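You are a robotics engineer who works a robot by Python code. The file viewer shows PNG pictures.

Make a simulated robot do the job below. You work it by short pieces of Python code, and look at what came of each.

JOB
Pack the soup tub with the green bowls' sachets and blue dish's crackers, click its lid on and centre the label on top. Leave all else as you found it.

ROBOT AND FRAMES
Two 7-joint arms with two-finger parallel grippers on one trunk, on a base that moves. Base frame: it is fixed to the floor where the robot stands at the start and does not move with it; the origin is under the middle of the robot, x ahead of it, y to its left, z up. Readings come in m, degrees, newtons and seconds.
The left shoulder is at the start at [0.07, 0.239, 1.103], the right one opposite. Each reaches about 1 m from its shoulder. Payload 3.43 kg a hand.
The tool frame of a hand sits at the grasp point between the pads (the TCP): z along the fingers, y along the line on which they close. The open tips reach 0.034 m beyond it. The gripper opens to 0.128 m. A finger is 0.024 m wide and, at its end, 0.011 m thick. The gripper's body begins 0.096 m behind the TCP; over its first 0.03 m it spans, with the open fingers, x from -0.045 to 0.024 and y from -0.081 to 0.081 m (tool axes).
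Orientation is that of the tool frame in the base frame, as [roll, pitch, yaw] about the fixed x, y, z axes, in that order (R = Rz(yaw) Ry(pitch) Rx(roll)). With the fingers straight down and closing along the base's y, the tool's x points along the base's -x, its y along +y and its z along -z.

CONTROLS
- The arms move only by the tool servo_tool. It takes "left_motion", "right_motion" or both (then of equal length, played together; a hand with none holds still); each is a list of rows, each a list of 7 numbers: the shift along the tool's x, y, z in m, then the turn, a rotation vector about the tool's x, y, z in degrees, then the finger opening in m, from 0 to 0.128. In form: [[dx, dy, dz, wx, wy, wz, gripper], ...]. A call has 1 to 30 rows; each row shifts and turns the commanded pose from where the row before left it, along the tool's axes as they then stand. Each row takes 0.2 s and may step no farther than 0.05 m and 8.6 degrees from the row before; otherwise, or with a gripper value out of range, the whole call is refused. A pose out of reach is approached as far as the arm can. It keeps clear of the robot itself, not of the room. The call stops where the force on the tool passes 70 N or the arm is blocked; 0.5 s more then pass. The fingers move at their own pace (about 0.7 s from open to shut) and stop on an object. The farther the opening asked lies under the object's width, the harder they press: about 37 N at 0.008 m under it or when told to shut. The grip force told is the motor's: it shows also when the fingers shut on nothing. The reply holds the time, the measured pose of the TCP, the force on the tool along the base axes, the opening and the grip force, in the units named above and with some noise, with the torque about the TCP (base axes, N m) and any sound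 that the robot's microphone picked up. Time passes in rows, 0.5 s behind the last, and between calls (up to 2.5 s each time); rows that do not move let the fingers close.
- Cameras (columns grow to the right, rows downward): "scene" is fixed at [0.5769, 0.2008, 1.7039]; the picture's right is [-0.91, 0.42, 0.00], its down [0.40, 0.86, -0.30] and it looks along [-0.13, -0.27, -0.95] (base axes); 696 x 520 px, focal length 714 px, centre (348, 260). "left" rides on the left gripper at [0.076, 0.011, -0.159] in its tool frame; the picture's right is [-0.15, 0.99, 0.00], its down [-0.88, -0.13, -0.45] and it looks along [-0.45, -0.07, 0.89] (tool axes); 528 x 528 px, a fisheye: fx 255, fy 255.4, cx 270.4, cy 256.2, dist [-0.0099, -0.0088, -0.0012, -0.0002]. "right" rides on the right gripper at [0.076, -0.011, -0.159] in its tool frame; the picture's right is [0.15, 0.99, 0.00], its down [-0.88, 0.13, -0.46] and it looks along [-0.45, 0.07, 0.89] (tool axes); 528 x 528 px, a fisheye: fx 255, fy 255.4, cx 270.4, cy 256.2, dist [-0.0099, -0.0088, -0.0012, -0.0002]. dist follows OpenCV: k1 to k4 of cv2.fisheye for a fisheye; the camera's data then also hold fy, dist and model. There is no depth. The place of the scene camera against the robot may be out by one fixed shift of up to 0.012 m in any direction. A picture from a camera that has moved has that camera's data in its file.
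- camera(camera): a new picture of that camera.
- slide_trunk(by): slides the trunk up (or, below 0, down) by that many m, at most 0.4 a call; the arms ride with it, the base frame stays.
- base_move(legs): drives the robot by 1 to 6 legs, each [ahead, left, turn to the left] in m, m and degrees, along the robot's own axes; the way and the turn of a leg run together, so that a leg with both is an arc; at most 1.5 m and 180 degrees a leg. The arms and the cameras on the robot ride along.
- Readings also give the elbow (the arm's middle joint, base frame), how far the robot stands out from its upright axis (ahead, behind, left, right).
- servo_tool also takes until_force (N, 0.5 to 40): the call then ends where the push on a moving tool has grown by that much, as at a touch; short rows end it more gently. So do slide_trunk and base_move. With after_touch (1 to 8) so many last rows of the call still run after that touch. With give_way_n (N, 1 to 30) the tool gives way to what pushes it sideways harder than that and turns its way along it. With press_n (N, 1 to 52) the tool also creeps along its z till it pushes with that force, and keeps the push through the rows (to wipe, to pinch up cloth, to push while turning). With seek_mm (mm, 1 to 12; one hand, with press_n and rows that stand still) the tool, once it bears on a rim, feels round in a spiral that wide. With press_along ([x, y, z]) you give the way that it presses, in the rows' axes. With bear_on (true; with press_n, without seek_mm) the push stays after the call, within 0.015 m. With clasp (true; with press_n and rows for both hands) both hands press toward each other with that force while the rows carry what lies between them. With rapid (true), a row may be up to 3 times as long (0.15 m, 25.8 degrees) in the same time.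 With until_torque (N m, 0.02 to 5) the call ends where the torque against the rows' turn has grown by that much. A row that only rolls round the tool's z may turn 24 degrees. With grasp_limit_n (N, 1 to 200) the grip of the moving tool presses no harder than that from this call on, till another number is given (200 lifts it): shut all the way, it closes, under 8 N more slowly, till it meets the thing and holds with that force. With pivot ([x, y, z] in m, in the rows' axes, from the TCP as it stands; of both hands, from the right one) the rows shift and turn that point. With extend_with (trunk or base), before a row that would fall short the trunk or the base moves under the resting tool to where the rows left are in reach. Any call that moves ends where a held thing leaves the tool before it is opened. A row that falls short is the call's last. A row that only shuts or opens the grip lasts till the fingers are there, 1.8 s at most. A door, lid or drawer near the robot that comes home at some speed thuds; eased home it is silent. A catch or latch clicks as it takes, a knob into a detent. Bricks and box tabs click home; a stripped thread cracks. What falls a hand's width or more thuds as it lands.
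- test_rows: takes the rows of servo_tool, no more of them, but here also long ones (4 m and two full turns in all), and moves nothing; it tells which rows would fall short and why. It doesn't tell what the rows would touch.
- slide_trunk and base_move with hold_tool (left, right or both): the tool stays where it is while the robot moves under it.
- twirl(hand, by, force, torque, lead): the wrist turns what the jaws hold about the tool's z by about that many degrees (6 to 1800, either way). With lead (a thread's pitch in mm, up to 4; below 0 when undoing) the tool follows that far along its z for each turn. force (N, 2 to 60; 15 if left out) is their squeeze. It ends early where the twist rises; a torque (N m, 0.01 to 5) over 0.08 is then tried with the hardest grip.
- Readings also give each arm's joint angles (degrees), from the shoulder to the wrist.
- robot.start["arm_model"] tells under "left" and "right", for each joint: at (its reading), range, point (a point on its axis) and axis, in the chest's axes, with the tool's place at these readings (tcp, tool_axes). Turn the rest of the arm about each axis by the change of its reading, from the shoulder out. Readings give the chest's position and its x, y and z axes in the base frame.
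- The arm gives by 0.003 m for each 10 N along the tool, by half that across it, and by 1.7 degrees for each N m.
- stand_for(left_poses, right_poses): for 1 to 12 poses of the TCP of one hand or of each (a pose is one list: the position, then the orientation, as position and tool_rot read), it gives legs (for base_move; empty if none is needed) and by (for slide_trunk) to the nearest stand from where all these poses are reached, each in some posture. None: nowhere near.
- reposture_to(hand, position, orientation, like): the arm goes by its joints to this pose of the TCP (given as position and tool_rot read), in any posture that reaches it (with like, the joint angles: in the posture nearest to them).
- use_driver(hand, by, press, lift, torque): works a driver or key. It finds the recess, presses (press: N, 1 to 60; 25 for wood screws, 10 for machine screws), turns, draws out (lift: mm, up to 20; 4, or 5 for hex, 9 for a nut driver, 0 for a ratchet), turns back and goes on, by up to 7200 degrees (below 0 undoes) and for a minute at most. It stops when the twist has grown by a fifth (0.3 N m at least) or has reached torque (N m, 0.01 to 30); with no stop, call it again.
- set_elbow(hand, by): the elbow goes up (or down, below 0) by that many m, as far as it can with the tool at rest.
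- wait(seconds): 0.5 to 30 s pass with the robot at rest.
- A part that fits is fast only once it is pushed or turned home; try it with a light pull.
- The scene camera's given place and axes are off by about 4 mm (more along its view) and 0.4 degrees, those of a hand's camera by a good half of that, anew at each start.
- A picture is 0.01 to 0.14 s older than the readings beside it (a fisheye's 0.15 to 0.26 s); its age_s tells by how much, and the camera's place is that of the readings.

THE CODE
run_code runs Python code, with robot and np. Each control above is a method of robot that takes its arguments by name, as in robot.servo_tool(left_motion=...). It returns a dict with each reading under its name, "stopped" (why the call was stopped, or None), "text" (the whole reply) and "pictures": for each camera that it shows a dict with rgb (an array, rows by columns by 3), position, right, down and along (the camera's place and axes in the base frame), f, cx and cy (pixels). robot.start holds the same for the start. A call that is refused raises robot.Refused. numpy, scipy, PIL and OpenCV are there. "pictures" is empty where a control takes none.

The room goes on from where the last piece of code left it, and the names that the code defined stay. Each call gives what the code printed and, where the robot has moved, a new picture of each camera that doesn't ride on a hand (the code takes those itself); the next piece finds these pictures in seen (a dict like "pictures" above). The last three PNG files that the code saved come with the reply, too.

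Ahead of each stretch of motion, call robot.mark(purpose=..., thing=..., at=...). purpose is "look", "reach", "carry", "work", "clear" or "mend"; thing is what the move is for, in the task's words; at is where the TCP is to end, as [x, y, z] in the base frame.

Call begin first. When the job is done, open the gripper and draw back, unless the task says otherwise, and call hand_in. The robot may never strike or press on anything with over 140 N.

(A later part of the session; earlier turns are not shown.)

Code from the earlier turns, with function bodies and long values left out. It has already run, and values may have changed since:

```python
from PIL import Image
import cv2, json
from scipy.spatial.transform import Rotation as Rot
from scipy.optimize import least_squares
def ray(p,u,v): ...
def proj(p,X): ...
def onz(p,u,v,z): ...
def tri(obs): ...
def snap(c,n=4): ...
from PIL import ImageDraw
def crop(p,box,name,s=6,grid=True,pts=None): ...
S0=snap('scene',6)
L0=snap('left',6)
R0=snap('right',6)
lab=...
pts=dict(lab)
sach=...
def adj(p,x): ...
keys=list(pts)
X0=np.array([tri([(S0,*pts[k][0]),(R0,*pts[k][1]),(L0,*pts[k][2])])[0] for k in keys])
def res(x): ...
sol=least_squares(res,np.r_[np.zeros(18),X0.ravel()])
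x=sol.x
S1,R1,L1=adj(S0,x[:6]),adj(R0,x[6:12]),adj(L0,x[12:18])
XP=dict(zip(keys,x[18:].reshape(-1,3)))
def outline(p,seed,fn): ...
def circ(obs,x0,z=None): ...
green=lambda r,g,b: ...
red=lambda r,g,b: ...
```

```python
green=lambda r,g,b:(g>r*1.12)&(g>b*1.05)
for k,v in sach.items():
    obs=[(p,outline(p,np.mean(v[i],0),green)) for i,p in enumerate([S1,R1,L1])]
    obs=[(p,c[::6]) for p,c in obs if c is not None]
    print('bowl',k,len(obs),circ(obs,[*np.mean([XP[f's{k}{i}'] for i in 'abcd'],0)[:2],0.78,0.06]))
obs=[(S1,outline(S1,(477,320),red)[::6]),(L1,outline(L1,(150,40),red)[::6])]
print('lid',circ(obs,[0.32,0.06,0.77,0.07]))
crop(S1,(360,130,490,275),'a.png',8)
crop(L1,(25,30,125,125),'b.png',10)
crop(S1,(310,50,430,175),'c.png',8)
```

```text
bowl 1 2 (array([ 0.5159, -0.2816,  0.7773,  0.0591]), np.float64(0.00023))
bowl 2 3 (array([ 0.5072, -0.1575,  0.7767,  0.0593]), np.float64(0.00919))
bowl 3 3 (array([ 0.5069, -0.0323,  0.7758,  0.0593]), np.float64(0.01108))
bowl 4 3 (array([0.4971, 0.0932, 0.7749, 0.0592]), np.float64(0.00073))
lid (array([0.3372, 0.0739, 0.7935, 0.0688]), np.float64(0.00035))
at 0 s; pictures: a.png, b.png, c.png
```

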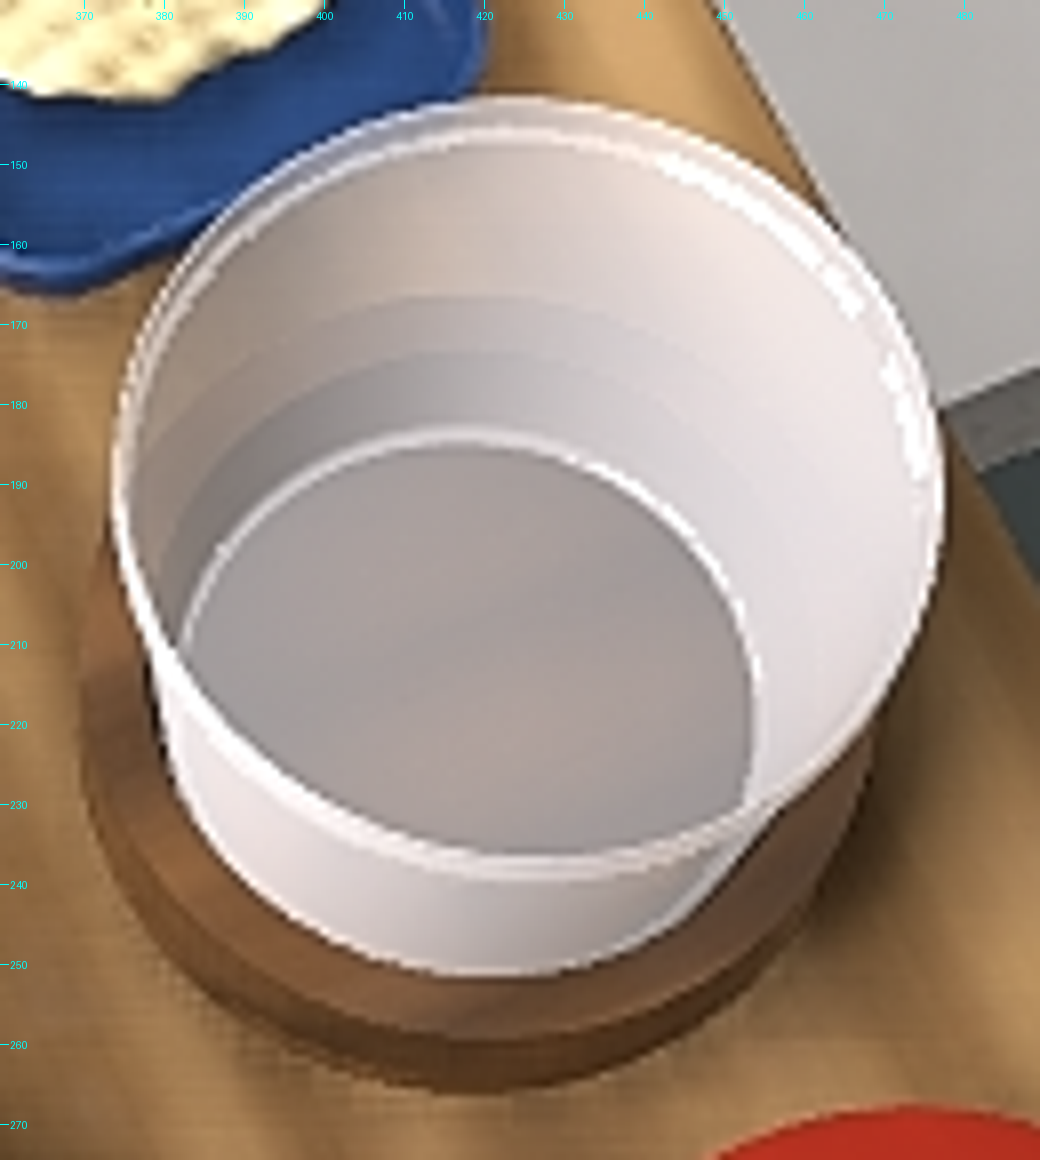

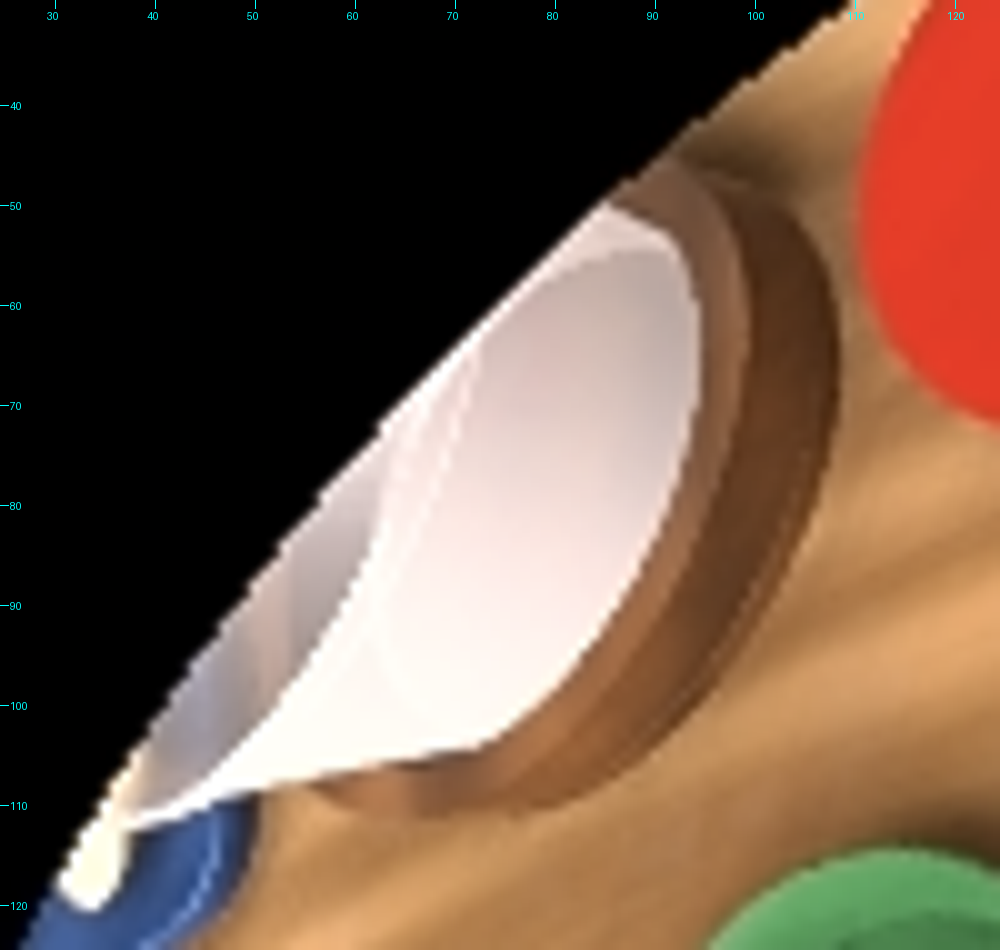

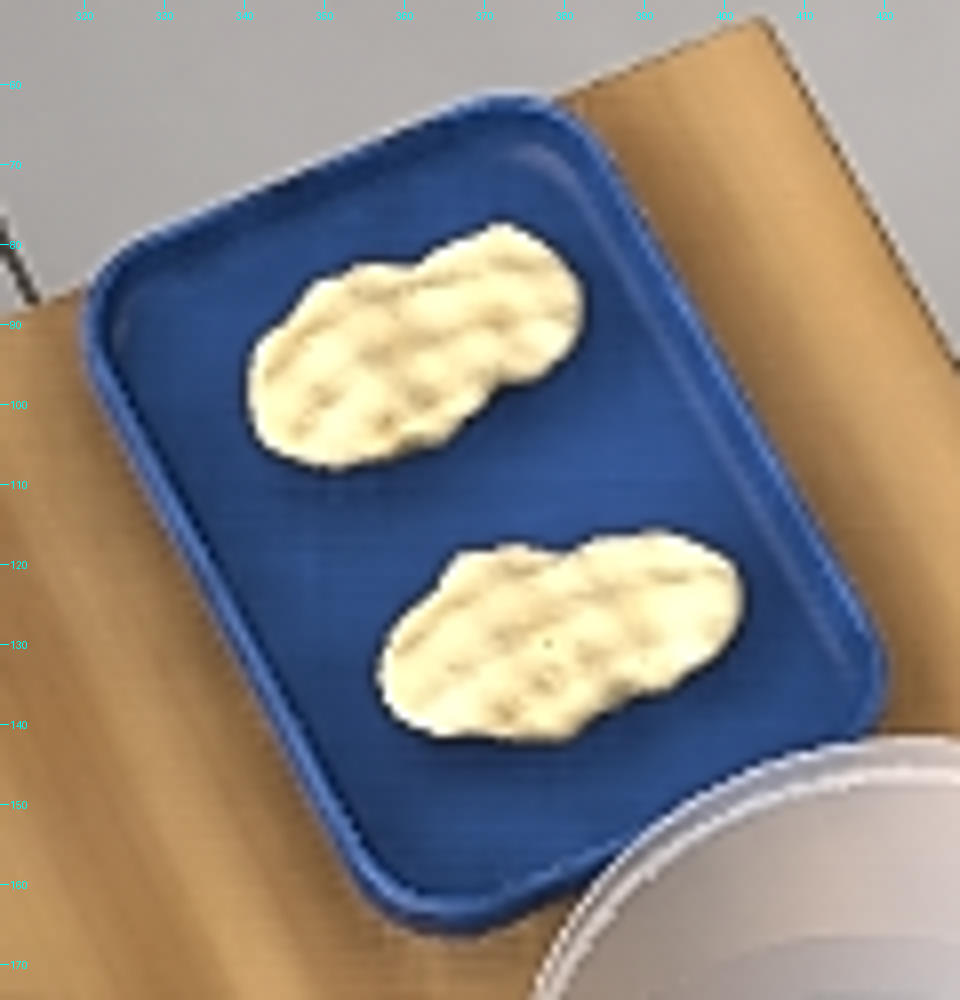

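```python
def uv(box,s,xy): return np.array([[box[0]+x/s-.5,box[1]+y/s-.5] for x,y in xy])
rimS=uv((360,130),8,[(111,470),(120,390),(165,280),(250,185),(350,127),(440,100),(520,95),(620,105),(720,145),(830,225),(900,315),(938,410),(945,490),(930,585),(880,700),(780,805),(650,865),(540,880),(420,865),(300,810),(150,645),(120,560)])
rimL=uv((25,30),10,[(125,825),(200,785),(270,705),(330,620),(375,530),(392,450)])
print('rim',circ([(S1,rimS),(L1,rimL)],[0.34,-0.08,0.86,0.065]))
ringS=uv((360,130),8,[(80,720),(100,790),(160,880),(260,980),(380,1030),(500,1040),(620,1020),(740,960),(830,860),(872,750)])
ringL=uv((25,30),10,[(690,170),(730,220),(750,300),(742,420),(700,560),(640,660),(560,750),(470,805),(380,815),(320,790)])
print('ringtop',circ([(S1,ringS),(L1,ringL)],[0.34,-0.08,0.78,0.065]))
ringS=uv((360,130),8,[(100,870),(170,970),(280,1050),(380,1085),(480,1094),(600,1075),(700,1025),(780,950)])
ringL=uv((25,30),10,[(810,240),(835,310),(837,420),(810,540),(750,660),(660,760),(560,810)])
print('ringbottom',circ([(S1,ringS),(L1,ringL)],[0.34,-0.08,0.75,0.065]))
ringS=uv((360,130),8,[(175,790),(230,870),(320,935),(420,970),(500,975),(600,958),(680,915)])
ringL=uv((25,30),10,[(680,245),(700,320),(695,420),(660,540),(590,650),(500,735)])
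print('ringinner',circ([(S1,ringS),(L1,ringL)],[0.34,-0.08,0.78,0.055]))
botS=uv((360,130),8,[(182,635),(220,550),(300,475),(380,442),(460,433),(570,455),(680,530),(740,620),(757,700),(748,790)])
for z in [0.755,0.76,0.765,0.775]: print('bottom',circ([(S1,botS)],[0.34,-0.08,0.78,0.055],z))
cream=lambda r,g,b:(r>140)&(g>130)&(r>b)
for sd in [(361,93),(380,129)]:
    c=outline(S1,sd,cream); X=np.array([onz(S1,*q,0.765) for q in c])
    rr=cv2.minAreaRect((X[:,:2]*1000).astype(np.float32)); print('cracker',rr,cv2.fitEllipse((X[:,:2]*1000).astype(np.float32)))
for q in [(404.5,51.5),(320,88),(378,61),(421,132),(365,166),(664,519),(146,430),(308,396)]: print(q,onz(S1,*q,0.755).round(3),onz(S1,*q,0.77).round(3))
def ortho(p,z,xr,yr,name,s=2000,pts=None):
    xs=np.arange(xr[1],xr[0],-1/s); ys=np.arange(yr[1],yr[0],-1/s)
    X=np.stack([np.repeat(xs[:,None],len(ys),1),np.repeat(ys[None],len(xs),0),np.full((len(xs),len(ys)),z)],-1)
    U=proj(p,X).astype(np.float32)
    im=Image.fromarray(cv2.remap(p['rgb'],U[...,0],U[...,1],cv2.INTER_CUBIC)); d=ImageDraw.Draw(im)
    st=0.05 if s<3000 else 0.01
    for x in np.arange(np.ceil(xr[0]/st)*st,xr[1],st):
        v=(xr[1]-x)*s; d.line([(0,v),(10,v)],fill='cyan'); d.text((12,v-5),f'{x:.2f}',fill='cyan')
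        for y in np.arange(np.ceil(yr[0]/st)*st,yr[1],st):
            u=(yr[1]-y)*s; d.ellipse([u-1,v-1,u+1,v+1],fill='cyan')
    for y in np.arange(np.ceil(yr[0]/st)*st,yr[1],st):
        u=(yr[1]-y)*s; d.line([(u,0),(u,10)],fill='cyan'); d.text((u-12,12),f'{y:.2f}',fill='cyan')
    if pts is not None:
        for q in pts:
            u=(yr[1]-q[1])*s;v=(xr[1]-q[0])*s; d.ellipse([u-2,v-2,u+2,v+2],fill='magenta')
    im.save(name)
ortho(S1,0.765,(0.1,0.85),(-0.45,0.4),'a.png',1500)
```

```text
rim (array([ 0.3388, -0.0893,  0.8743,  0.0658]), np.float64(0.00036))
ringtop (array([ 0.3371, -0.0921,  0.7868,  0.0685]), np.float64(0.00036))
ringbottom (array([ 0.3378, -0.0931,  0.7537,  0.068 ]), np.float64(0.00059))
ringinner (array([ 0.337 , -0.0926,  0.7872,  0.0572]), np.float64(0.00013))
bottom (array([ 0.3342, -0.096 ,  0.755 ,  0.0518]), np.float64(0.00012))
bottom (array([ 0.3354, -0.0945,  0.76  ,  0.0515]), np.float64(0.00012))
bottom (array([ 0.3367, -0.093 ,  0.765 ,  0.0512]), np.float64(0.00012))
bottom (array([ 0.3393, -0.0899,  0.775 ,  0.0507]), np.float64(0.00012))
cracker ((325.16253662109375, -304.6009521484375), (39.25394821166992, 66.03141021728516), 83.79708862304688) ((325.8531188964844, -305.0547790527344), (37.082603454589844, 69.49156951904297), 94.76033020019531)
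cracker ((326.1919860839844, -239.01620483398438), (39.297325134277344, 67.13438415527344), 71.09152221679688) ((326.7098083496094, -240.35765075683594), (36.84365463256836, 68.65177154541016), 83.07768249511719)
(404.5, 51.5) [ 0.232 -0.348  0.755] [ 0.237 -0.339  0.77 ]
(320, 88) [ 0.375 -0.344  0.755] [ 0.378 -0.335  0.77 ]
(378, 61) [ 0.276 -0.349  0.755] [ 0.281 -0.341  0.77 ]
(421, 132) [ 0.27  -0.214  0.755] [ 0.275 -0.208  0.77 ]
(365, 166) [ 0.368 -0.199  0.755] [ 0.371 -0.193  0.77 ]
(664, 519) [0.233 0.392 0.755] [0.239 0.389 0.77 ]
(146, 430) [0.783 0.021 0.755] [0.78  0.024 0.77 ]
(308, 396) [0.575 0.068 0.755] [0.575 0.07  0.77 ]
at 0 s; pictures: a.png
```

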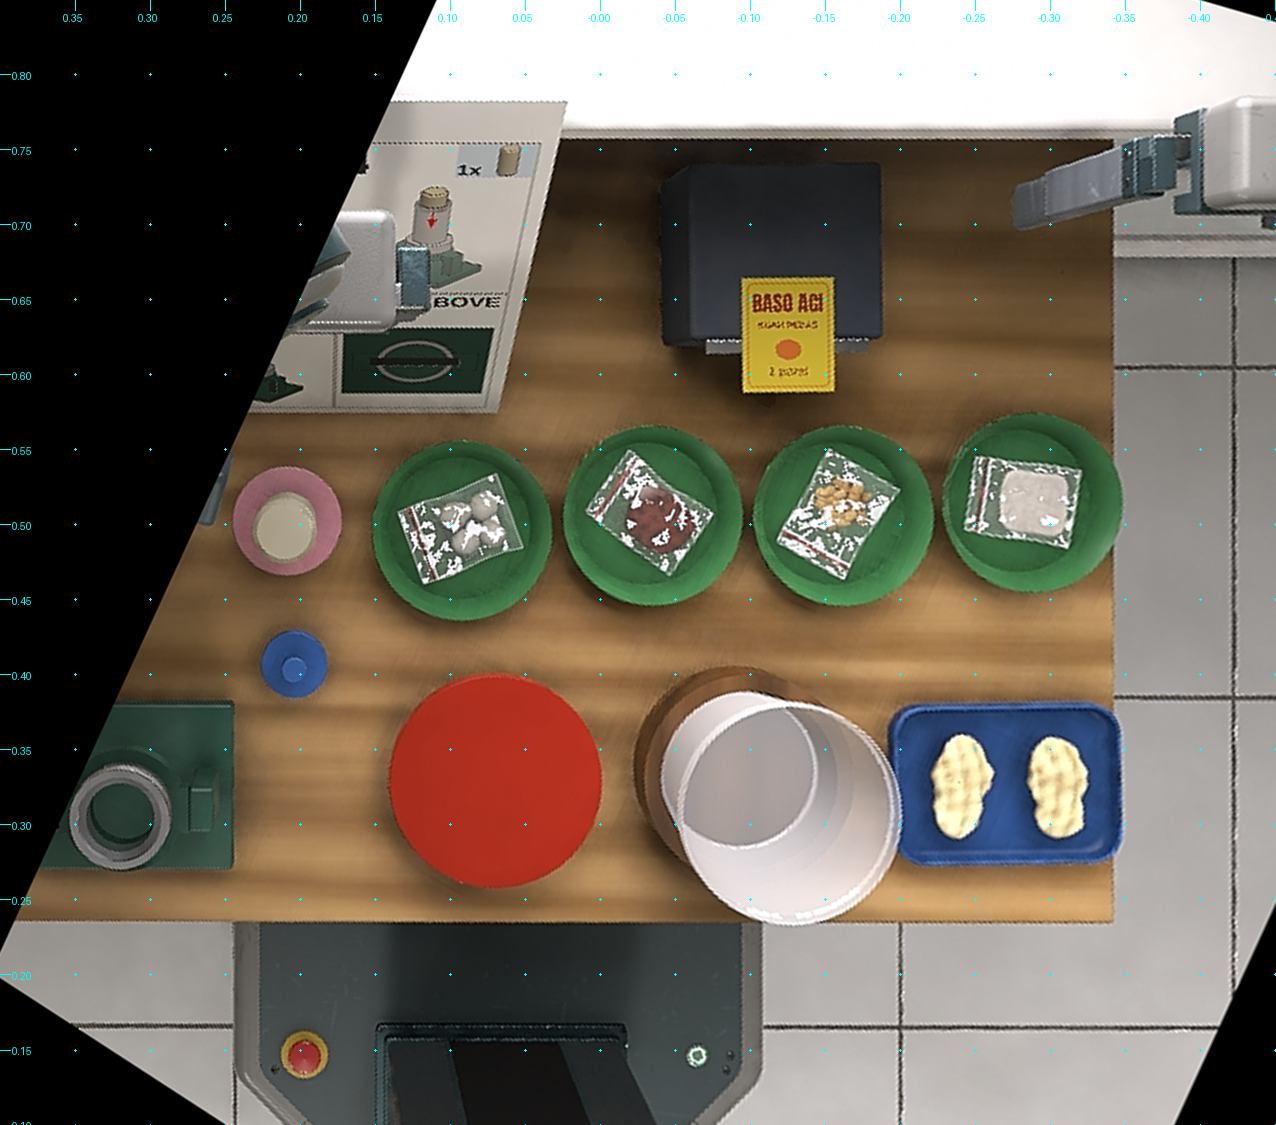

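```python
from scipy.spatial.transform import Slerp
st=dict(robot.start)
def Rdown(dyaw): return Rot.from_euler('xyz',[180,0,180+dyaw],degrees=True)
def pose6(p,R): return [float(v) for v in p]+[float(v) for v in R.as_euler('xyz',degrees=True)]
def cur(h): return np.array(st[h+'_position']),Rot.from_euler('xyz',st[h+'_tool_rot'],degrees=True)
rp=[((0.516,-0.281,0.795),-99),((0.507,-0.158,0.795),-30),((0.508,-0.033,0.795),-125),((0.497,0.093,0.795),-70),((0.337,-0.092,0.94),-90),((0.337,-0.092,0.81),-90),((0.326,-0.24,0.795),-7),((0.326,-0.305,0.94),0),((0.326,-0.24,0.94),0),((0.61,-0.103,0.86),0),((0.337,0.04,0.815),-90),((0.337,-0.092,0.94),0)]
r=robot.stand_for(right_poses=[pose6(p,Rdown(a)) for p,a in rp]); print(r['text'])
def longrows(h,wps,g=0.064):
    p,R=cur(h); rows=[]
    for q,Q in wps:
        q=np.array(q); rows.append([*R.inv().apply(q-p),*(R.inv()*Q).as_rotvec(degrees=True),g]); p,R=q,Q
    return [[float(v) for v in r] for r in rows]
for p,a in rp:
    r=robot.test_rows(right_motion=longrows('right',[((p[0],p[1],0.94),Rdown(a)),(p,Rdown(a))])); print(p,a,r['text'])
```

```text
legs: [[-0.075, 0.0, 0.0]]
by: 0.0
(0.516, -0.281, 0.795) -99 every row is in reach
(0.507, -0.158, 0.795) -30 every row is in reach
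(0.508, -0.033, 0.795) -125 every row is in reach
(0.497, 0.093, 0.795) -70 every row is in reach
(0.337, -0.092, 0.94) -90 every row is in reach
(0.337, -0.092, 0.81) -90 right hand would fall short: row 2 (row 2: joint 4 at its end (1 is at the shoulder); short by 0.108 m and 0.0 degrees; the last pose is in reach with the trunk moved by 0.05 m; with extend_with the robot looks for a place from which the rows are in reach)
(0.326, -0.24, 0.795) -7 right hand would fall short: row 1, 2 (row 1: joint 4 at its end (1 is at the shoulder); short by 0.048 m and 1.0 degrees; the last pose is in reach with the trunk moved by 0.15 m; with extend_with the robot looks for a place from which the rows are in reach)
(0.326, -0.305, 0.94) 0 right hand would fall short: row 1, 2 (row 1: joint 4 at its end (1 is at the shoulder); short by 0.041 m and 0.0 degrees; the last pose is in reach with the trunk moved by -0.1 m; with extend_with the robot looks for a place from which the rows are in reach)
(0.326, -0.24, 0.94) 0 right hand would fall short: row 1, 2 (row 1: joint 4 at its end (1 is at the shoulder); short by 0.048 m and 0.0 degrees; the last pose is in reach with the trunk moved by -0.15 m; with extend_with the robot looks for a place from which the rows are in reach)
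(0.61, -0.103, 0.86) 0 every row is in reach
(0.337, 0.04, 0.815) -90 every row is in reach
(0.337, -0.092, 0.94) 0 every row is in reach
at 0 s; pictures: scene
```

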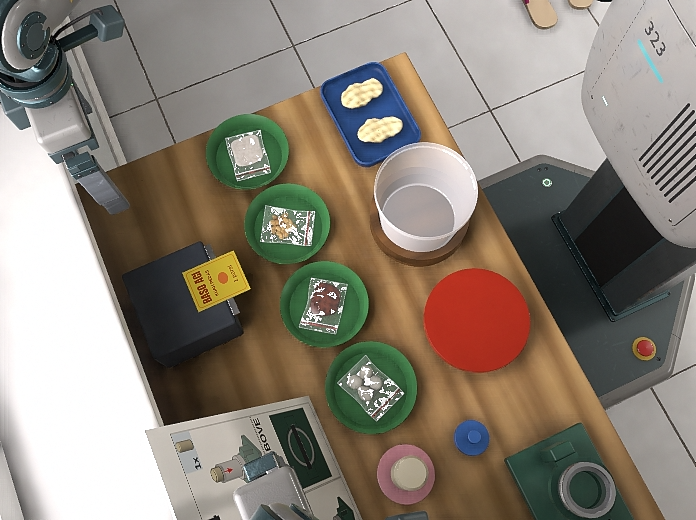

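```python
b=onz(L1,310,95,0.76); print('plunger base',b)
for z in [0.85,0.88,0.9,0.92,0.95]: print(z,onz(L1,322.5,83.5,z).round(3),onz(L1,400,74,z).round(3))
print('barrel',onz(L1,371,85,0.76))
print('slippers',onz(S1,545,28,0),onz(S1,580,8,0),'base corner',onz(S1,542,155,0.25))
sh=np.array([0.13,0,0])
for p,a in rp:
    p=np.array(p)+sh
    r=robot.test_rows(right_motion=longrows('right',[((p[0],p[1],0.94),Rdown(a)),(p,Rdown(a))])); print(p-sh,a,r['text'])
lp=[((0.497,0.093,0.795),-70),((0.508,-0.033,0.795),55),((0.508,-0.033,0.795),-125),((0.337,-0.092,0.85),-70),((0.337,-0.092,0.85),0),((0.337,0.11,0.815),90),((0.337,0.11,0.815),-90),((0.337,-0.05,0.89),90),((0.337,-0.05,0.89),-90),((0.37,0.074,0.815),0),((0.37,-0.092,0.89),0)]
for p,a in lp:
    p=np.array(p)+sh
    r=robot.test_rows(left_motion=longrows('left',[((p[0],p[1],0.94),Rdown(a)),(p,Rdown(a))])); print('L',p-sh,a,r['text'])
crop(S1,(0,0,160,230),'a.png',5)
crop(R1,(40,190,260,350),'b.png',6)
```

```text
plunger base [0.49637105 0.30790915 0.76      ]
0.85 [0.495 0.31  0.85 ] [0.478 0.42  0.85 ]
0.88 [0.501 0.303 0.88 ] [0.485 0.403 0.88 ]
0.9 [0.505 0.299 0.9  ] [0.49  0.391 0.9  ]
0.92 [0.508 0.294 0.92 ] [0.495 0.38  0.92 ]
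0.95 [0.514 0.288 0.95 ] [0.502 0.363 0.95 ]
barrel [0.48086491 0.41180353 0.76      ]
slippers [-0.43084355 -0.68484691  0.        ] [-5.52715090e-01 -7.01345437e-01  2.22044605e-16] base corner [-0.11330652 -0.26835388  0.25      ]
[ 0.516 -0.281  0.795] -99 every row is in reach
[ 0.507 -0.158  0.795] -30 every row is in reach
[ 0.508 -0.033  0.795] -125 every row is in reach
[0.497 0.093 0.795] -70 every row is in reach
[ 0.337 -0.092  0.94 ] -90 every row is in reach
[ 0.337 -0.092  0.81 ] -90 every row is in reach
[ 0.326 -0.24   0.795] -7 every row is in reach
[ 0.326 -0.305  0.94 ] 0 every row is in reach
[ 0.326 -0.24   0.94 ] 0 every row is in reach
[ 0.61  -0.103  0.86 ] 0 every row is in reach
[0.337 0.04  0.815] -90 every row is in reach
[ 0.337 -0.092  0.94 ] 0 every row is in reach
L [0.497 0.093 0.795] -70 every row is in reach
L [ 0.508 -0.033  0.795] 55 every row is in reach
L [ 0.508 -0.033  0.795] -125 every row is in reach
L [ 0.337 -0.092  0.85 ] -70 every row is in reach
L [ 0.337 -0.092  0.85 ] 0 every row is in reach
L [0.337 0.11  0.815] 90 left hand would fall short: row 2 (row 2: joint 3, 7 at its end (1 is at the shoulder); short by 0.021 m and 1.0 degrees; another posture of the arm reaches the last pose; with extend_with the robot looks for a place from which the rows are in reach)
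L [0.337 0.11  0.815] -90 every row is in reach
L [ 0.337 -0.05   0.89 ] 90 every row is in reach
L [ 0.337 -0.05   0.89 ] -90 every row is in reach
L [0.37  0.074 0.815] 0 every row is in reach
L [ 0.37  -0.092  0.89 ] 0 every row is in reach
at 0 s; pictures: scene, a.png, b.png
```

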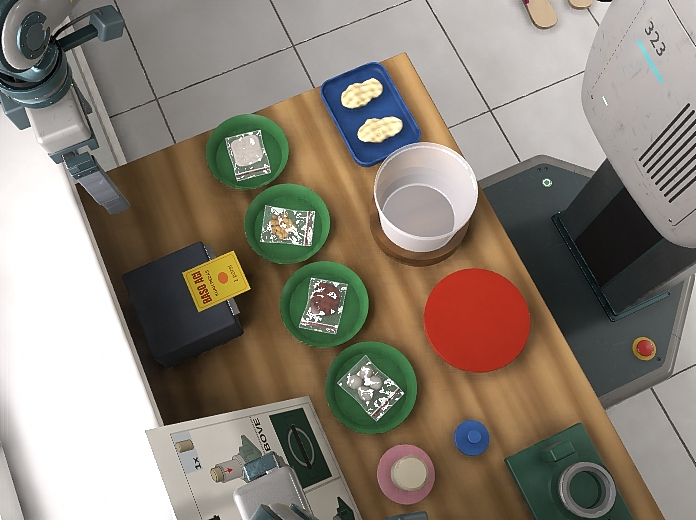

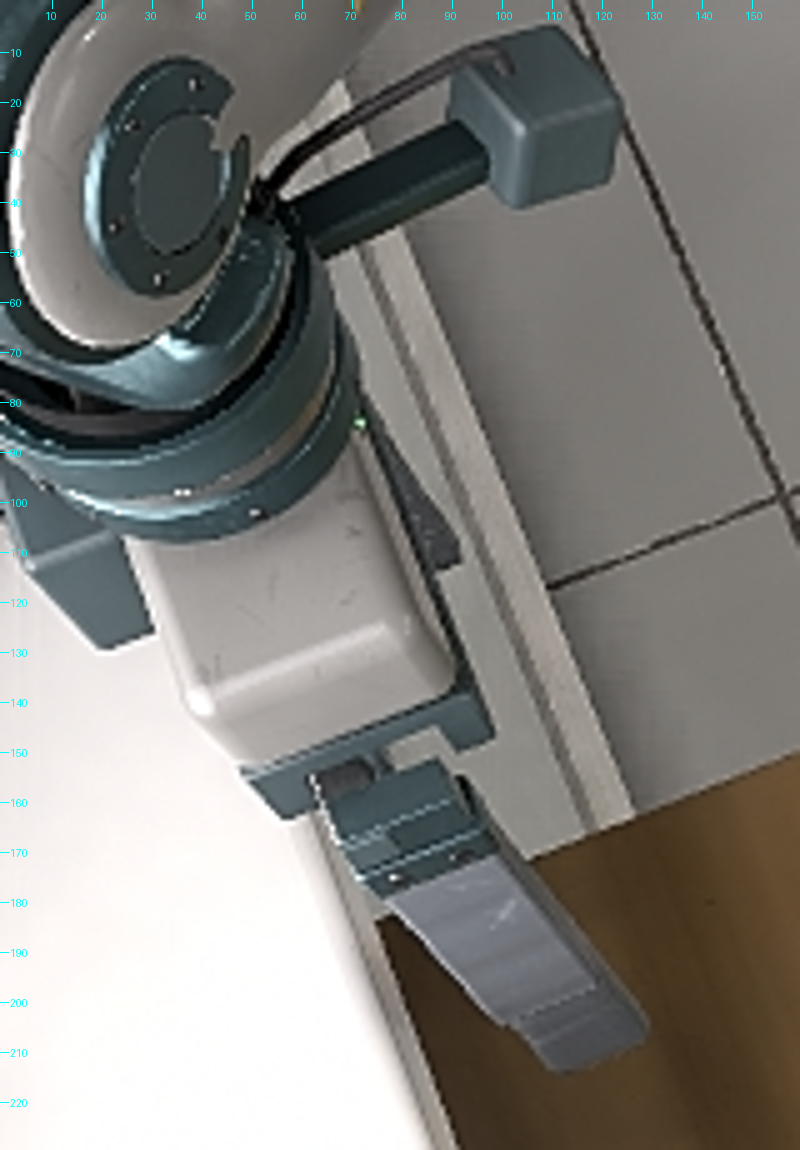

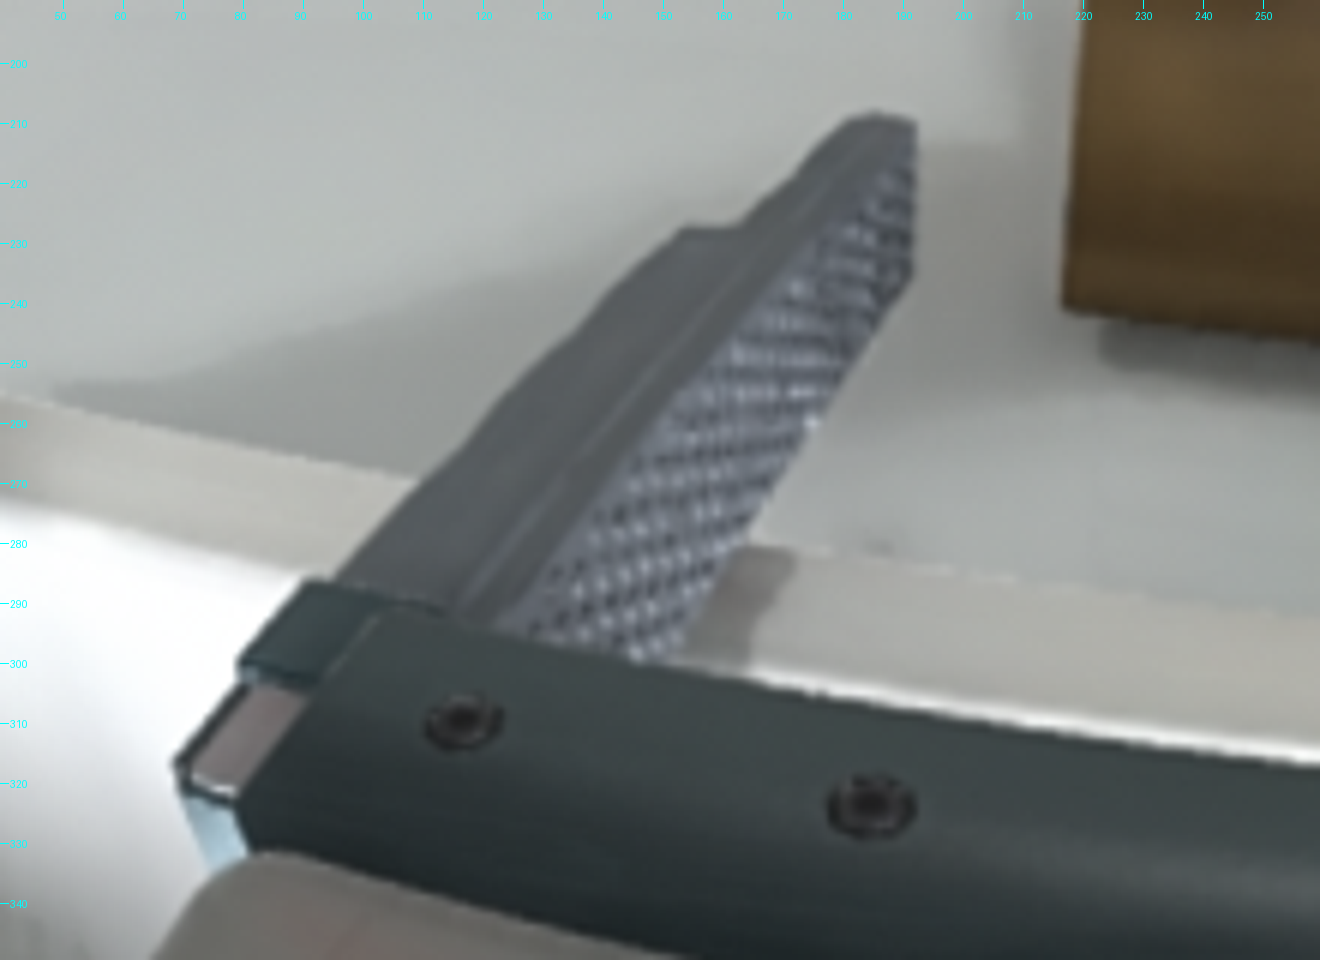

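```python
def upd(r):
    for k,v in r.items():
        if k!='pictures': st[k]=v
    return r
robot.mark(purpose='reach',thing='sachet in the first green bowl',at=[0.57,-0.275,0.944])
r=upd(robot.base_move(legs=[[-0.12,0,0]])); print(r['text'])
Ra=snap('right',4);La=snap('left',4)
crop(Ra,(0,0,528,528),'a.png',2,pts=proj(Ra,np.array(list(XP.values()))))
crop(La,(0,0,528,528),'b.png',2,pts=proj(La,np.array(list(XP.values()))))
crop(La,(30,30,230,200),'c.png',6)
```

```text
time_s: 1.9
left_position: [0.5128, 0.2256, 1.0077]
left_tool_rot: [-180.0, -0.1, -179.9]
left_contact_force: [0.9, -0.4, -0.2]
left_ft_torque: [0.01, 0.04, -0.01]
left_gripper_width: 0.128
left_grip_force: 0.1
left_joint angles: [88.7, 36.0, -64.9, 93.8, 90.5, -114.3, 57.8]
left_elbow: [0.3152, 0.4677, 1.1052]
right_position: [0.5724, -0.2758, 0.9434]
right_tool_rot: [-180.0, 0.0, 179.9]
right_contact_force: [-0.4, 0.1, 0.5]
right_ft_torque: [0.01, 0.0, -0.02]
right_gripper_width: 0.1277
right_grip_force: 0.0
right_joint angles: [88.7, 38.0, -74.8, 82.3, -93.1, 104.0, -136.2]
right_elbow: [0.3072, -0.4797, 1.1039]
trunk travel left (down, up): [-0.583, 0.357]
robot x, y, heading: [-0.1215, -0.0003, -0.1]
stands out: [0.747, 0.299, 0.552, 0.561]
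chest position: [-0.1137, -0.0005, 1.1032]
chest axes: [[1.0, 0.0, -0.0052], [0.0, 1.0, 0.0001], [0.0052, -0.0001, 1.0]]
at 2 s; pictures: scene, a.png, b.png, c.png
```

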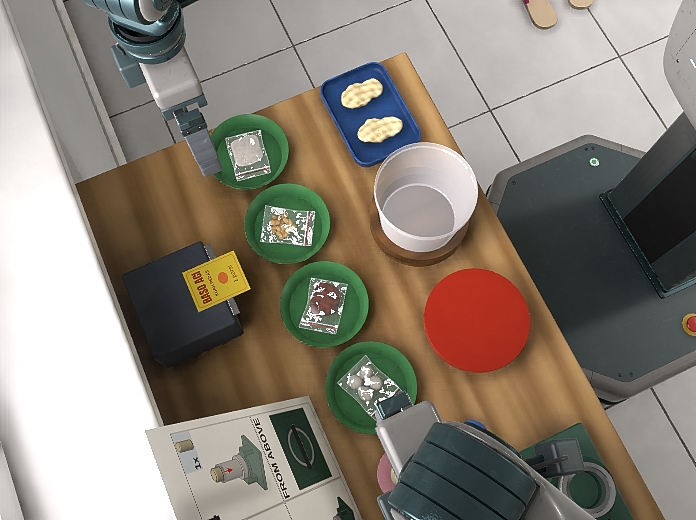

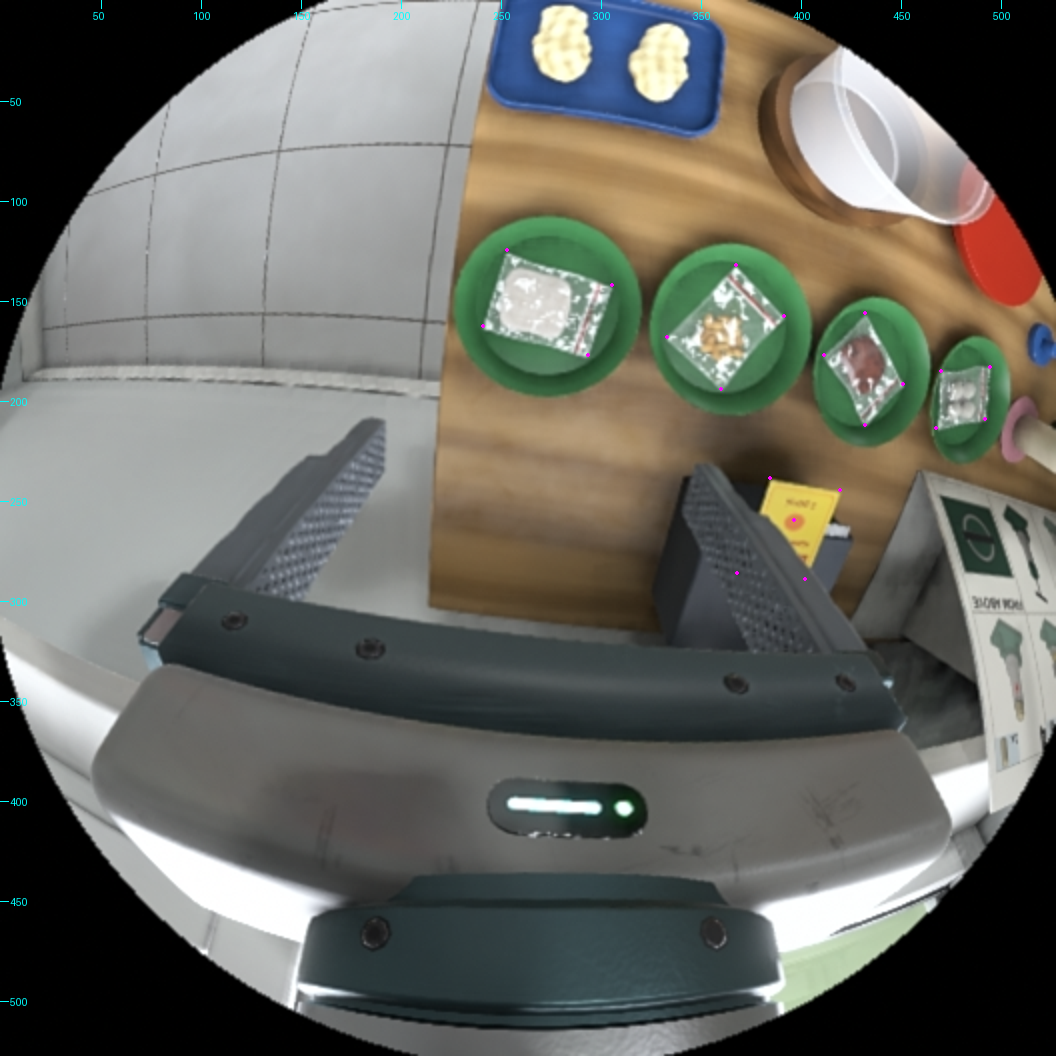

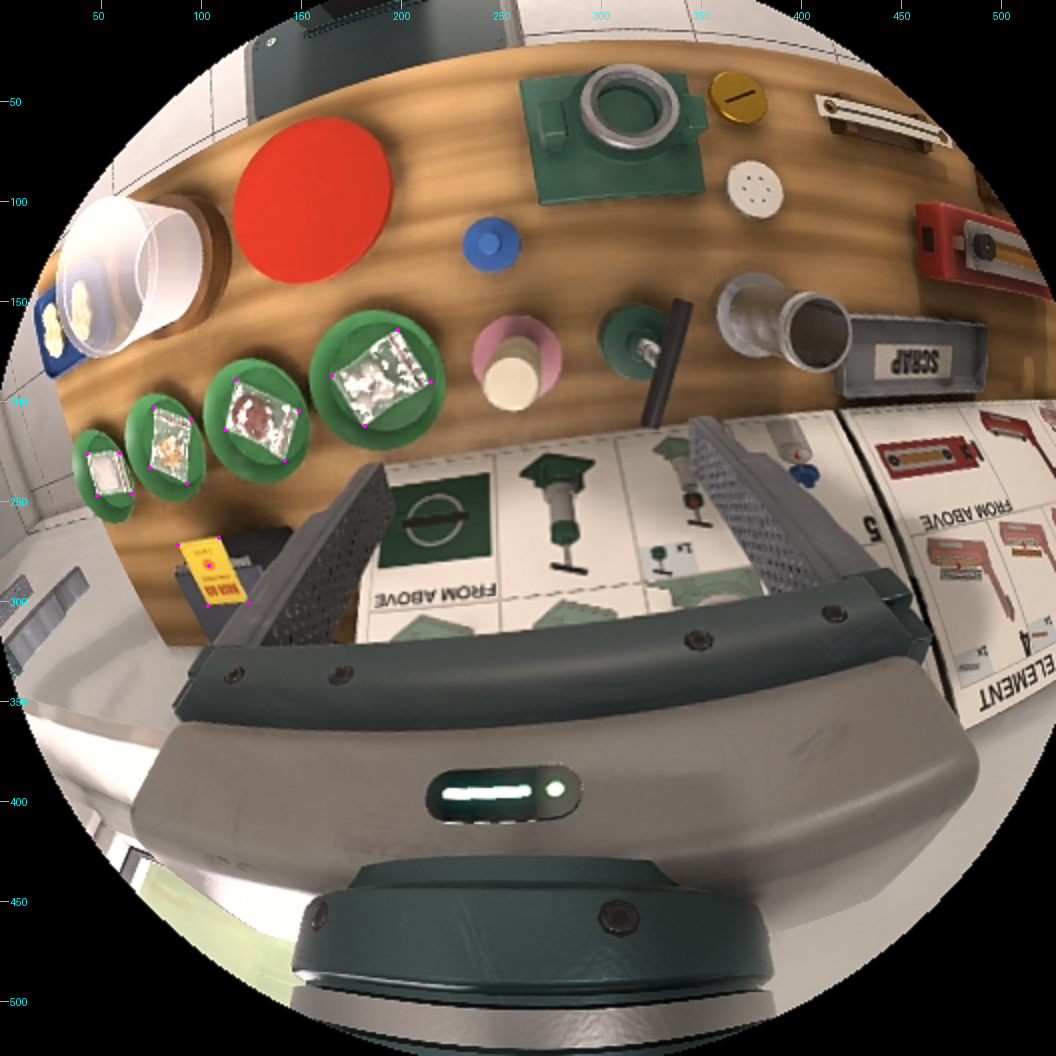

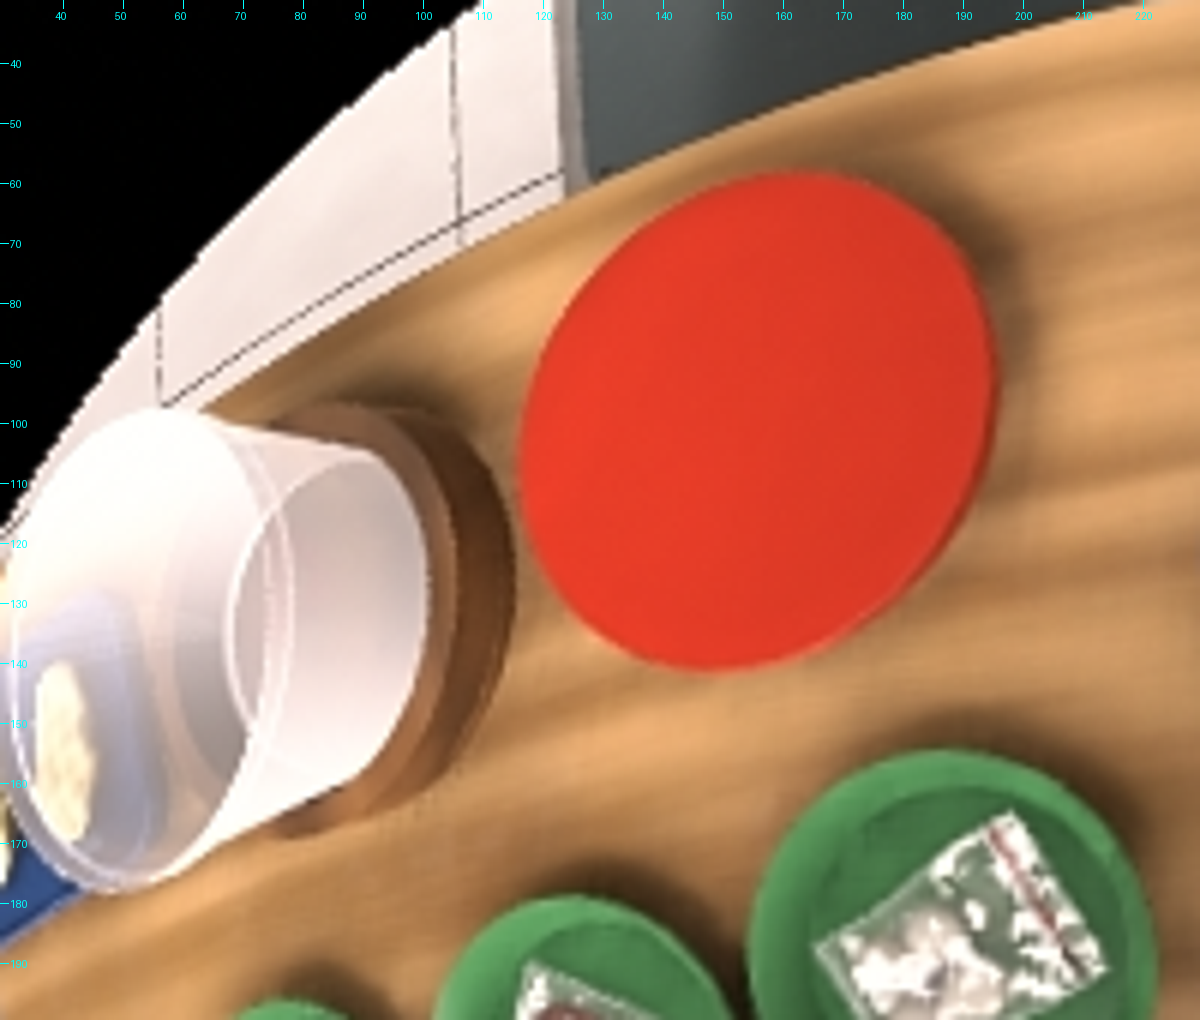

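```python
def rounded(pts,rad=0.04):
    pts=[np.array(p,float) for p in pts]; out=[pts[0]]
    for i in range(1,len(pts)-1):
        a,b,c=pts[i-1:i+2]; la=np.linalg.norm(b-a); lc=np.linalg.norm(c-b)
        r=rad[i-1] if hasattr(rad,'__len__') else rad
        ra=min(r,la*(1 if i==1 else .5)); rc=min(r,lc*(1 if i==len(pts)-2 else .5))
        p0=b+(a-b)/max(la,1e-9)*ra; p2=b+(c-b)/max(lc,1e-9)*rc
        for t in np.linspace(0,1,20): out.append((1-t)**2*p0+2*t*(1-t)*b+t*t*p2)
    out.append(pts[-1]); out=np.array(out)
    s=np.r_[0,np.cumsum(np.linalg.norm(np.diff(out,axis=0),axis=1)+1e-12)]
    return out,s
def ease(t,a=0.25):
    t=np.clip(t,0,1); v=1/(1-a)
    return np.where(t<a,v*t*t/(2*a),np.where(t>1-a,1-v*(1-t)**2/(2*a),v*(t-a/2)))
def plan(h,wps,R1=None,g=None,v=0.036,rad=0.04,rw=(0,1),n=None,g0=None,gw=(0,1),start=None):
    p0,Rs=start or cur(h); R1=Rs if R1 is None else R1
    path,s=rounded([p0]+list(wps),rad); L=s[-1]
    rv=(R1*Rs.inv()).as_rotvec(); ang=np.degrees(np.linalg.norm(rv))
    if n is None: n=int(max(3,np.ceil(L/v/0.75),np.ceil(ang/8.3/0.85/(rw[1]-rw[0]))))
    poses=[]
    for t in np.arange(1,n+1)/n:
        q=np.array([np.interp(ease(t)*L,s,path[:,i]) for i in range(3)])
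        Q=Rot.from_rotvec(rv*ease((t-rw[0])/(rw[1]-rw[0]),0.15))*Rs
        gg=g if g0 is None else g0+(g-g0)*float(np.clip((t-gw[0])/(gw[1]-gw[0]),0,1))
        poses.append((q,Q,gg))
    return torows(poses,(p0,Rs))
def torows(poses,start):
    p,R=start; rows=[]
    for q,Q,g in poses:
        rows.append([float(x) for x in [*R.inv().apply(q-p),*(R.inv()*Q).as_rotvec(degrees=True),g]]); p,R=q,Q
    return rows
def show(r,hs):
    for h in hs:
        print(h,r[h+'_position'],r[h+'_tool_rot'],'F',r[h+'_contact_force'],'T',r[h+'_ft_torque'],'w',r[h+'_gripper_width'],'gf',r[h+'_grip_force'],'q',r[h+'_joint angles'])
    ex={k:v for k,v in r.items() if k not in robot.start}
    print('t',r['time_s'],'stopped',r['stopped'],'chest',r['chest position'],ex)
def go(h,rows,**kw):
    r=upd(robot.servo_tool(**{h+'_motion':rows},**kw)); show(r,[h]); return r
def still(g,n=1): return [[0,0,0,0,0,0,float(g)]]*n
SC={k:np.mean([XP[f's{k}{i}'] for i in 'abcd'],0) for k in sach}
tgt=[0.5160,-0.2835,0.835]
rows=plan('right',[(tgt[0],tgt[1],0.89),tgt],Rdown(-99),g=0.066,g0=0.128,gw=(0,.6))
print(len(rows),robot.test_rows(right_motion=rows)['text'])
robot.mark(purpose='reach',thing='sachet in the first green bowl',at=[tgt[0],tgt[1],0.794])
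r=go('right',rows)
Rb=snap('right',4)
crop(Rb,(0,0,528,528),'a.png',2,pts=proj(Rb,np.array(list(XP.values()))))
crop(Rb,(170,110,370,300),'b.png',5,pts=proj(Rb,np.array(list(XP.values()))))
```

```text
15 every row is in reach
right [0.5142, -0.2852, 0.8366] [-179.7, -0.1, 81.0] F [1.1, 0.1, 0.5] T [0.05, -0.03, -0.02] w 0.0659 gf 0.1 q [77.9, 45.0, -75.9, 96.5, -97.8, 96.3, -31.1]
t 6.0 stopped None chest [-0.1139, -0.0013, 1.1027] {"right joints allow a turn about the tool's z of": [200.0, -140.0]}
at 6 s; pictures: scene, a.png, b.png
```

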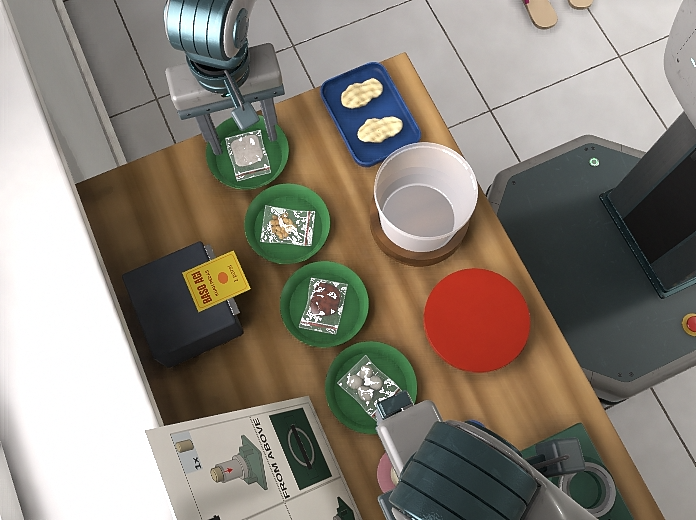

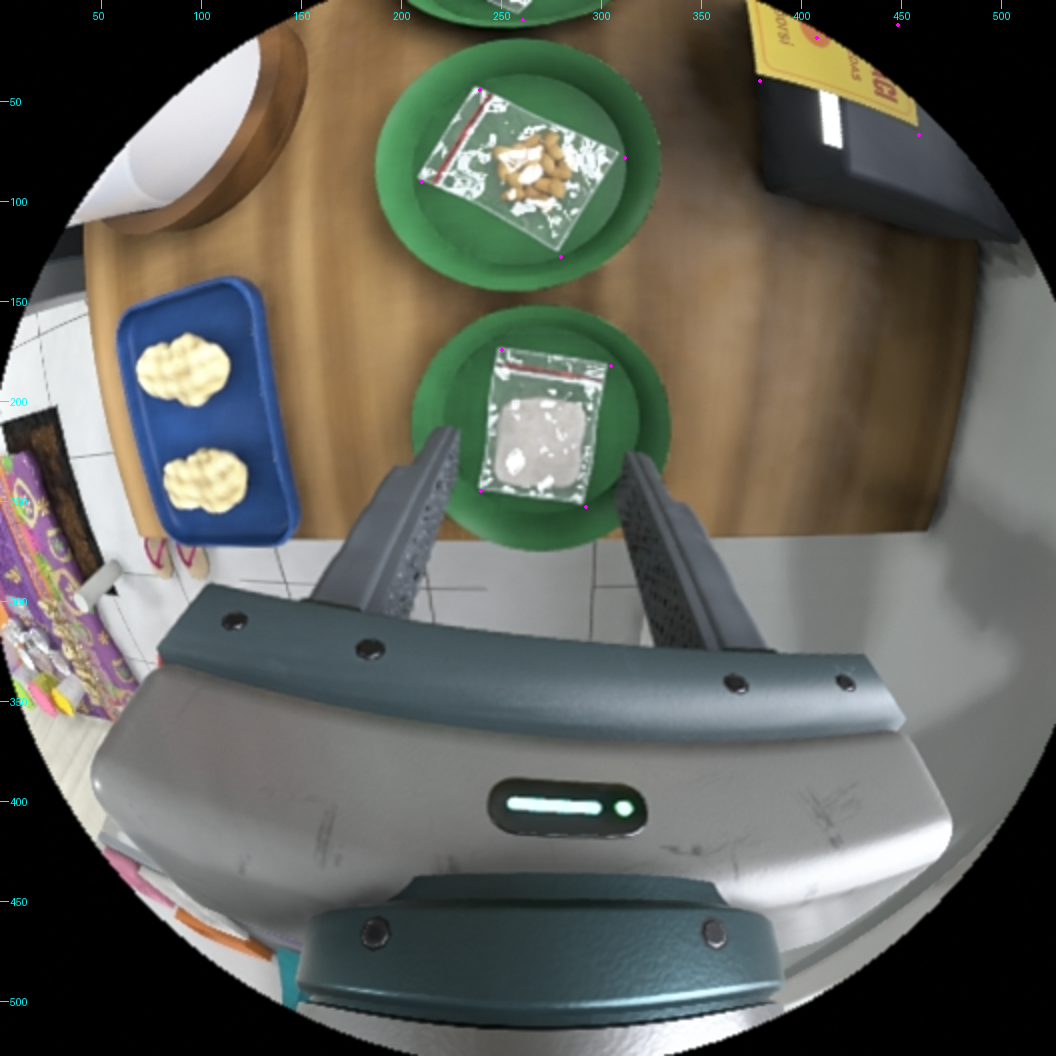

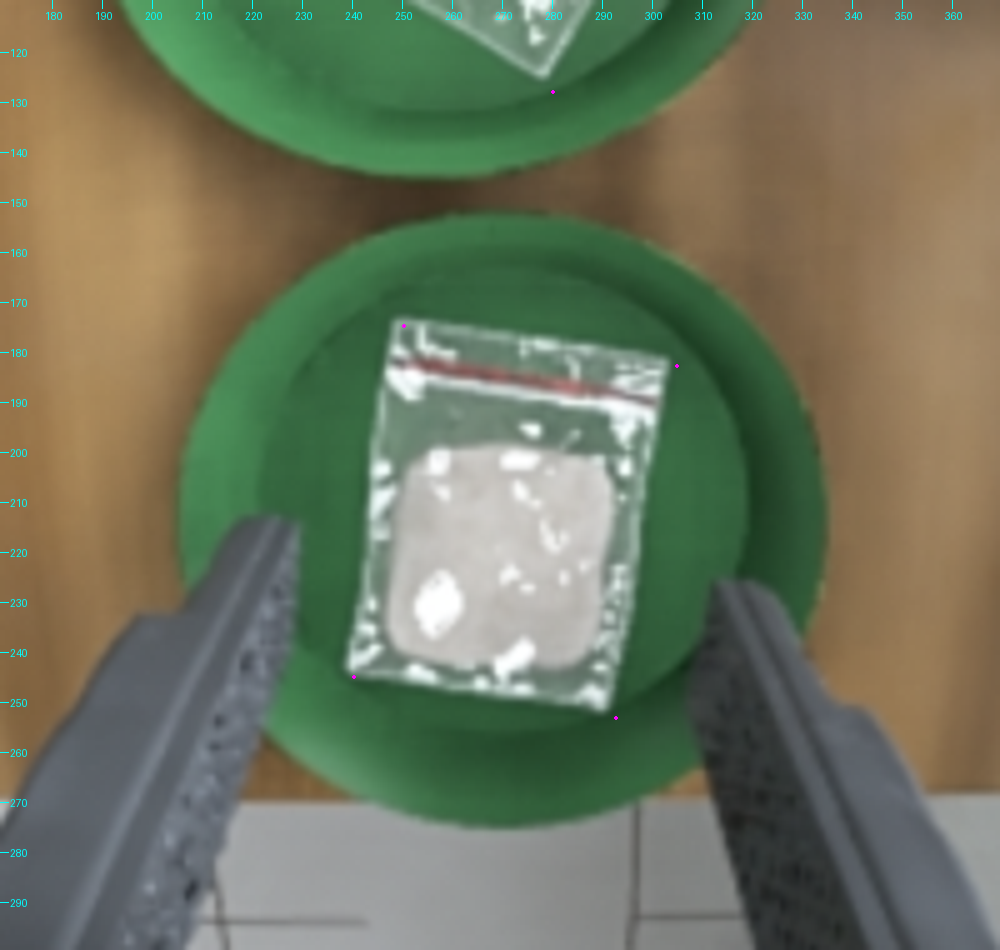

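```python
crop(Rb,(180,10,340,150),'a.png',7)
crop(Rb,(360,0,480,110),'b.png',8)
crop(Ra,(225,100,510,290),'c.png',5)
print(Rb['position'],[robot.camera(camera='right')['pictures']['right']['position'] for i in range(3)])
```

```text
[ 0.5167 -0.2073  0.9956] [array([ 0.5167, -0.2073,  0.9956]), array([ 0.5167, -0.2073,  0.9956]), array([ 0.5167, -0.2073,  0.9956])]
at 6 s; pictures: a.png, b.png, c.png
```

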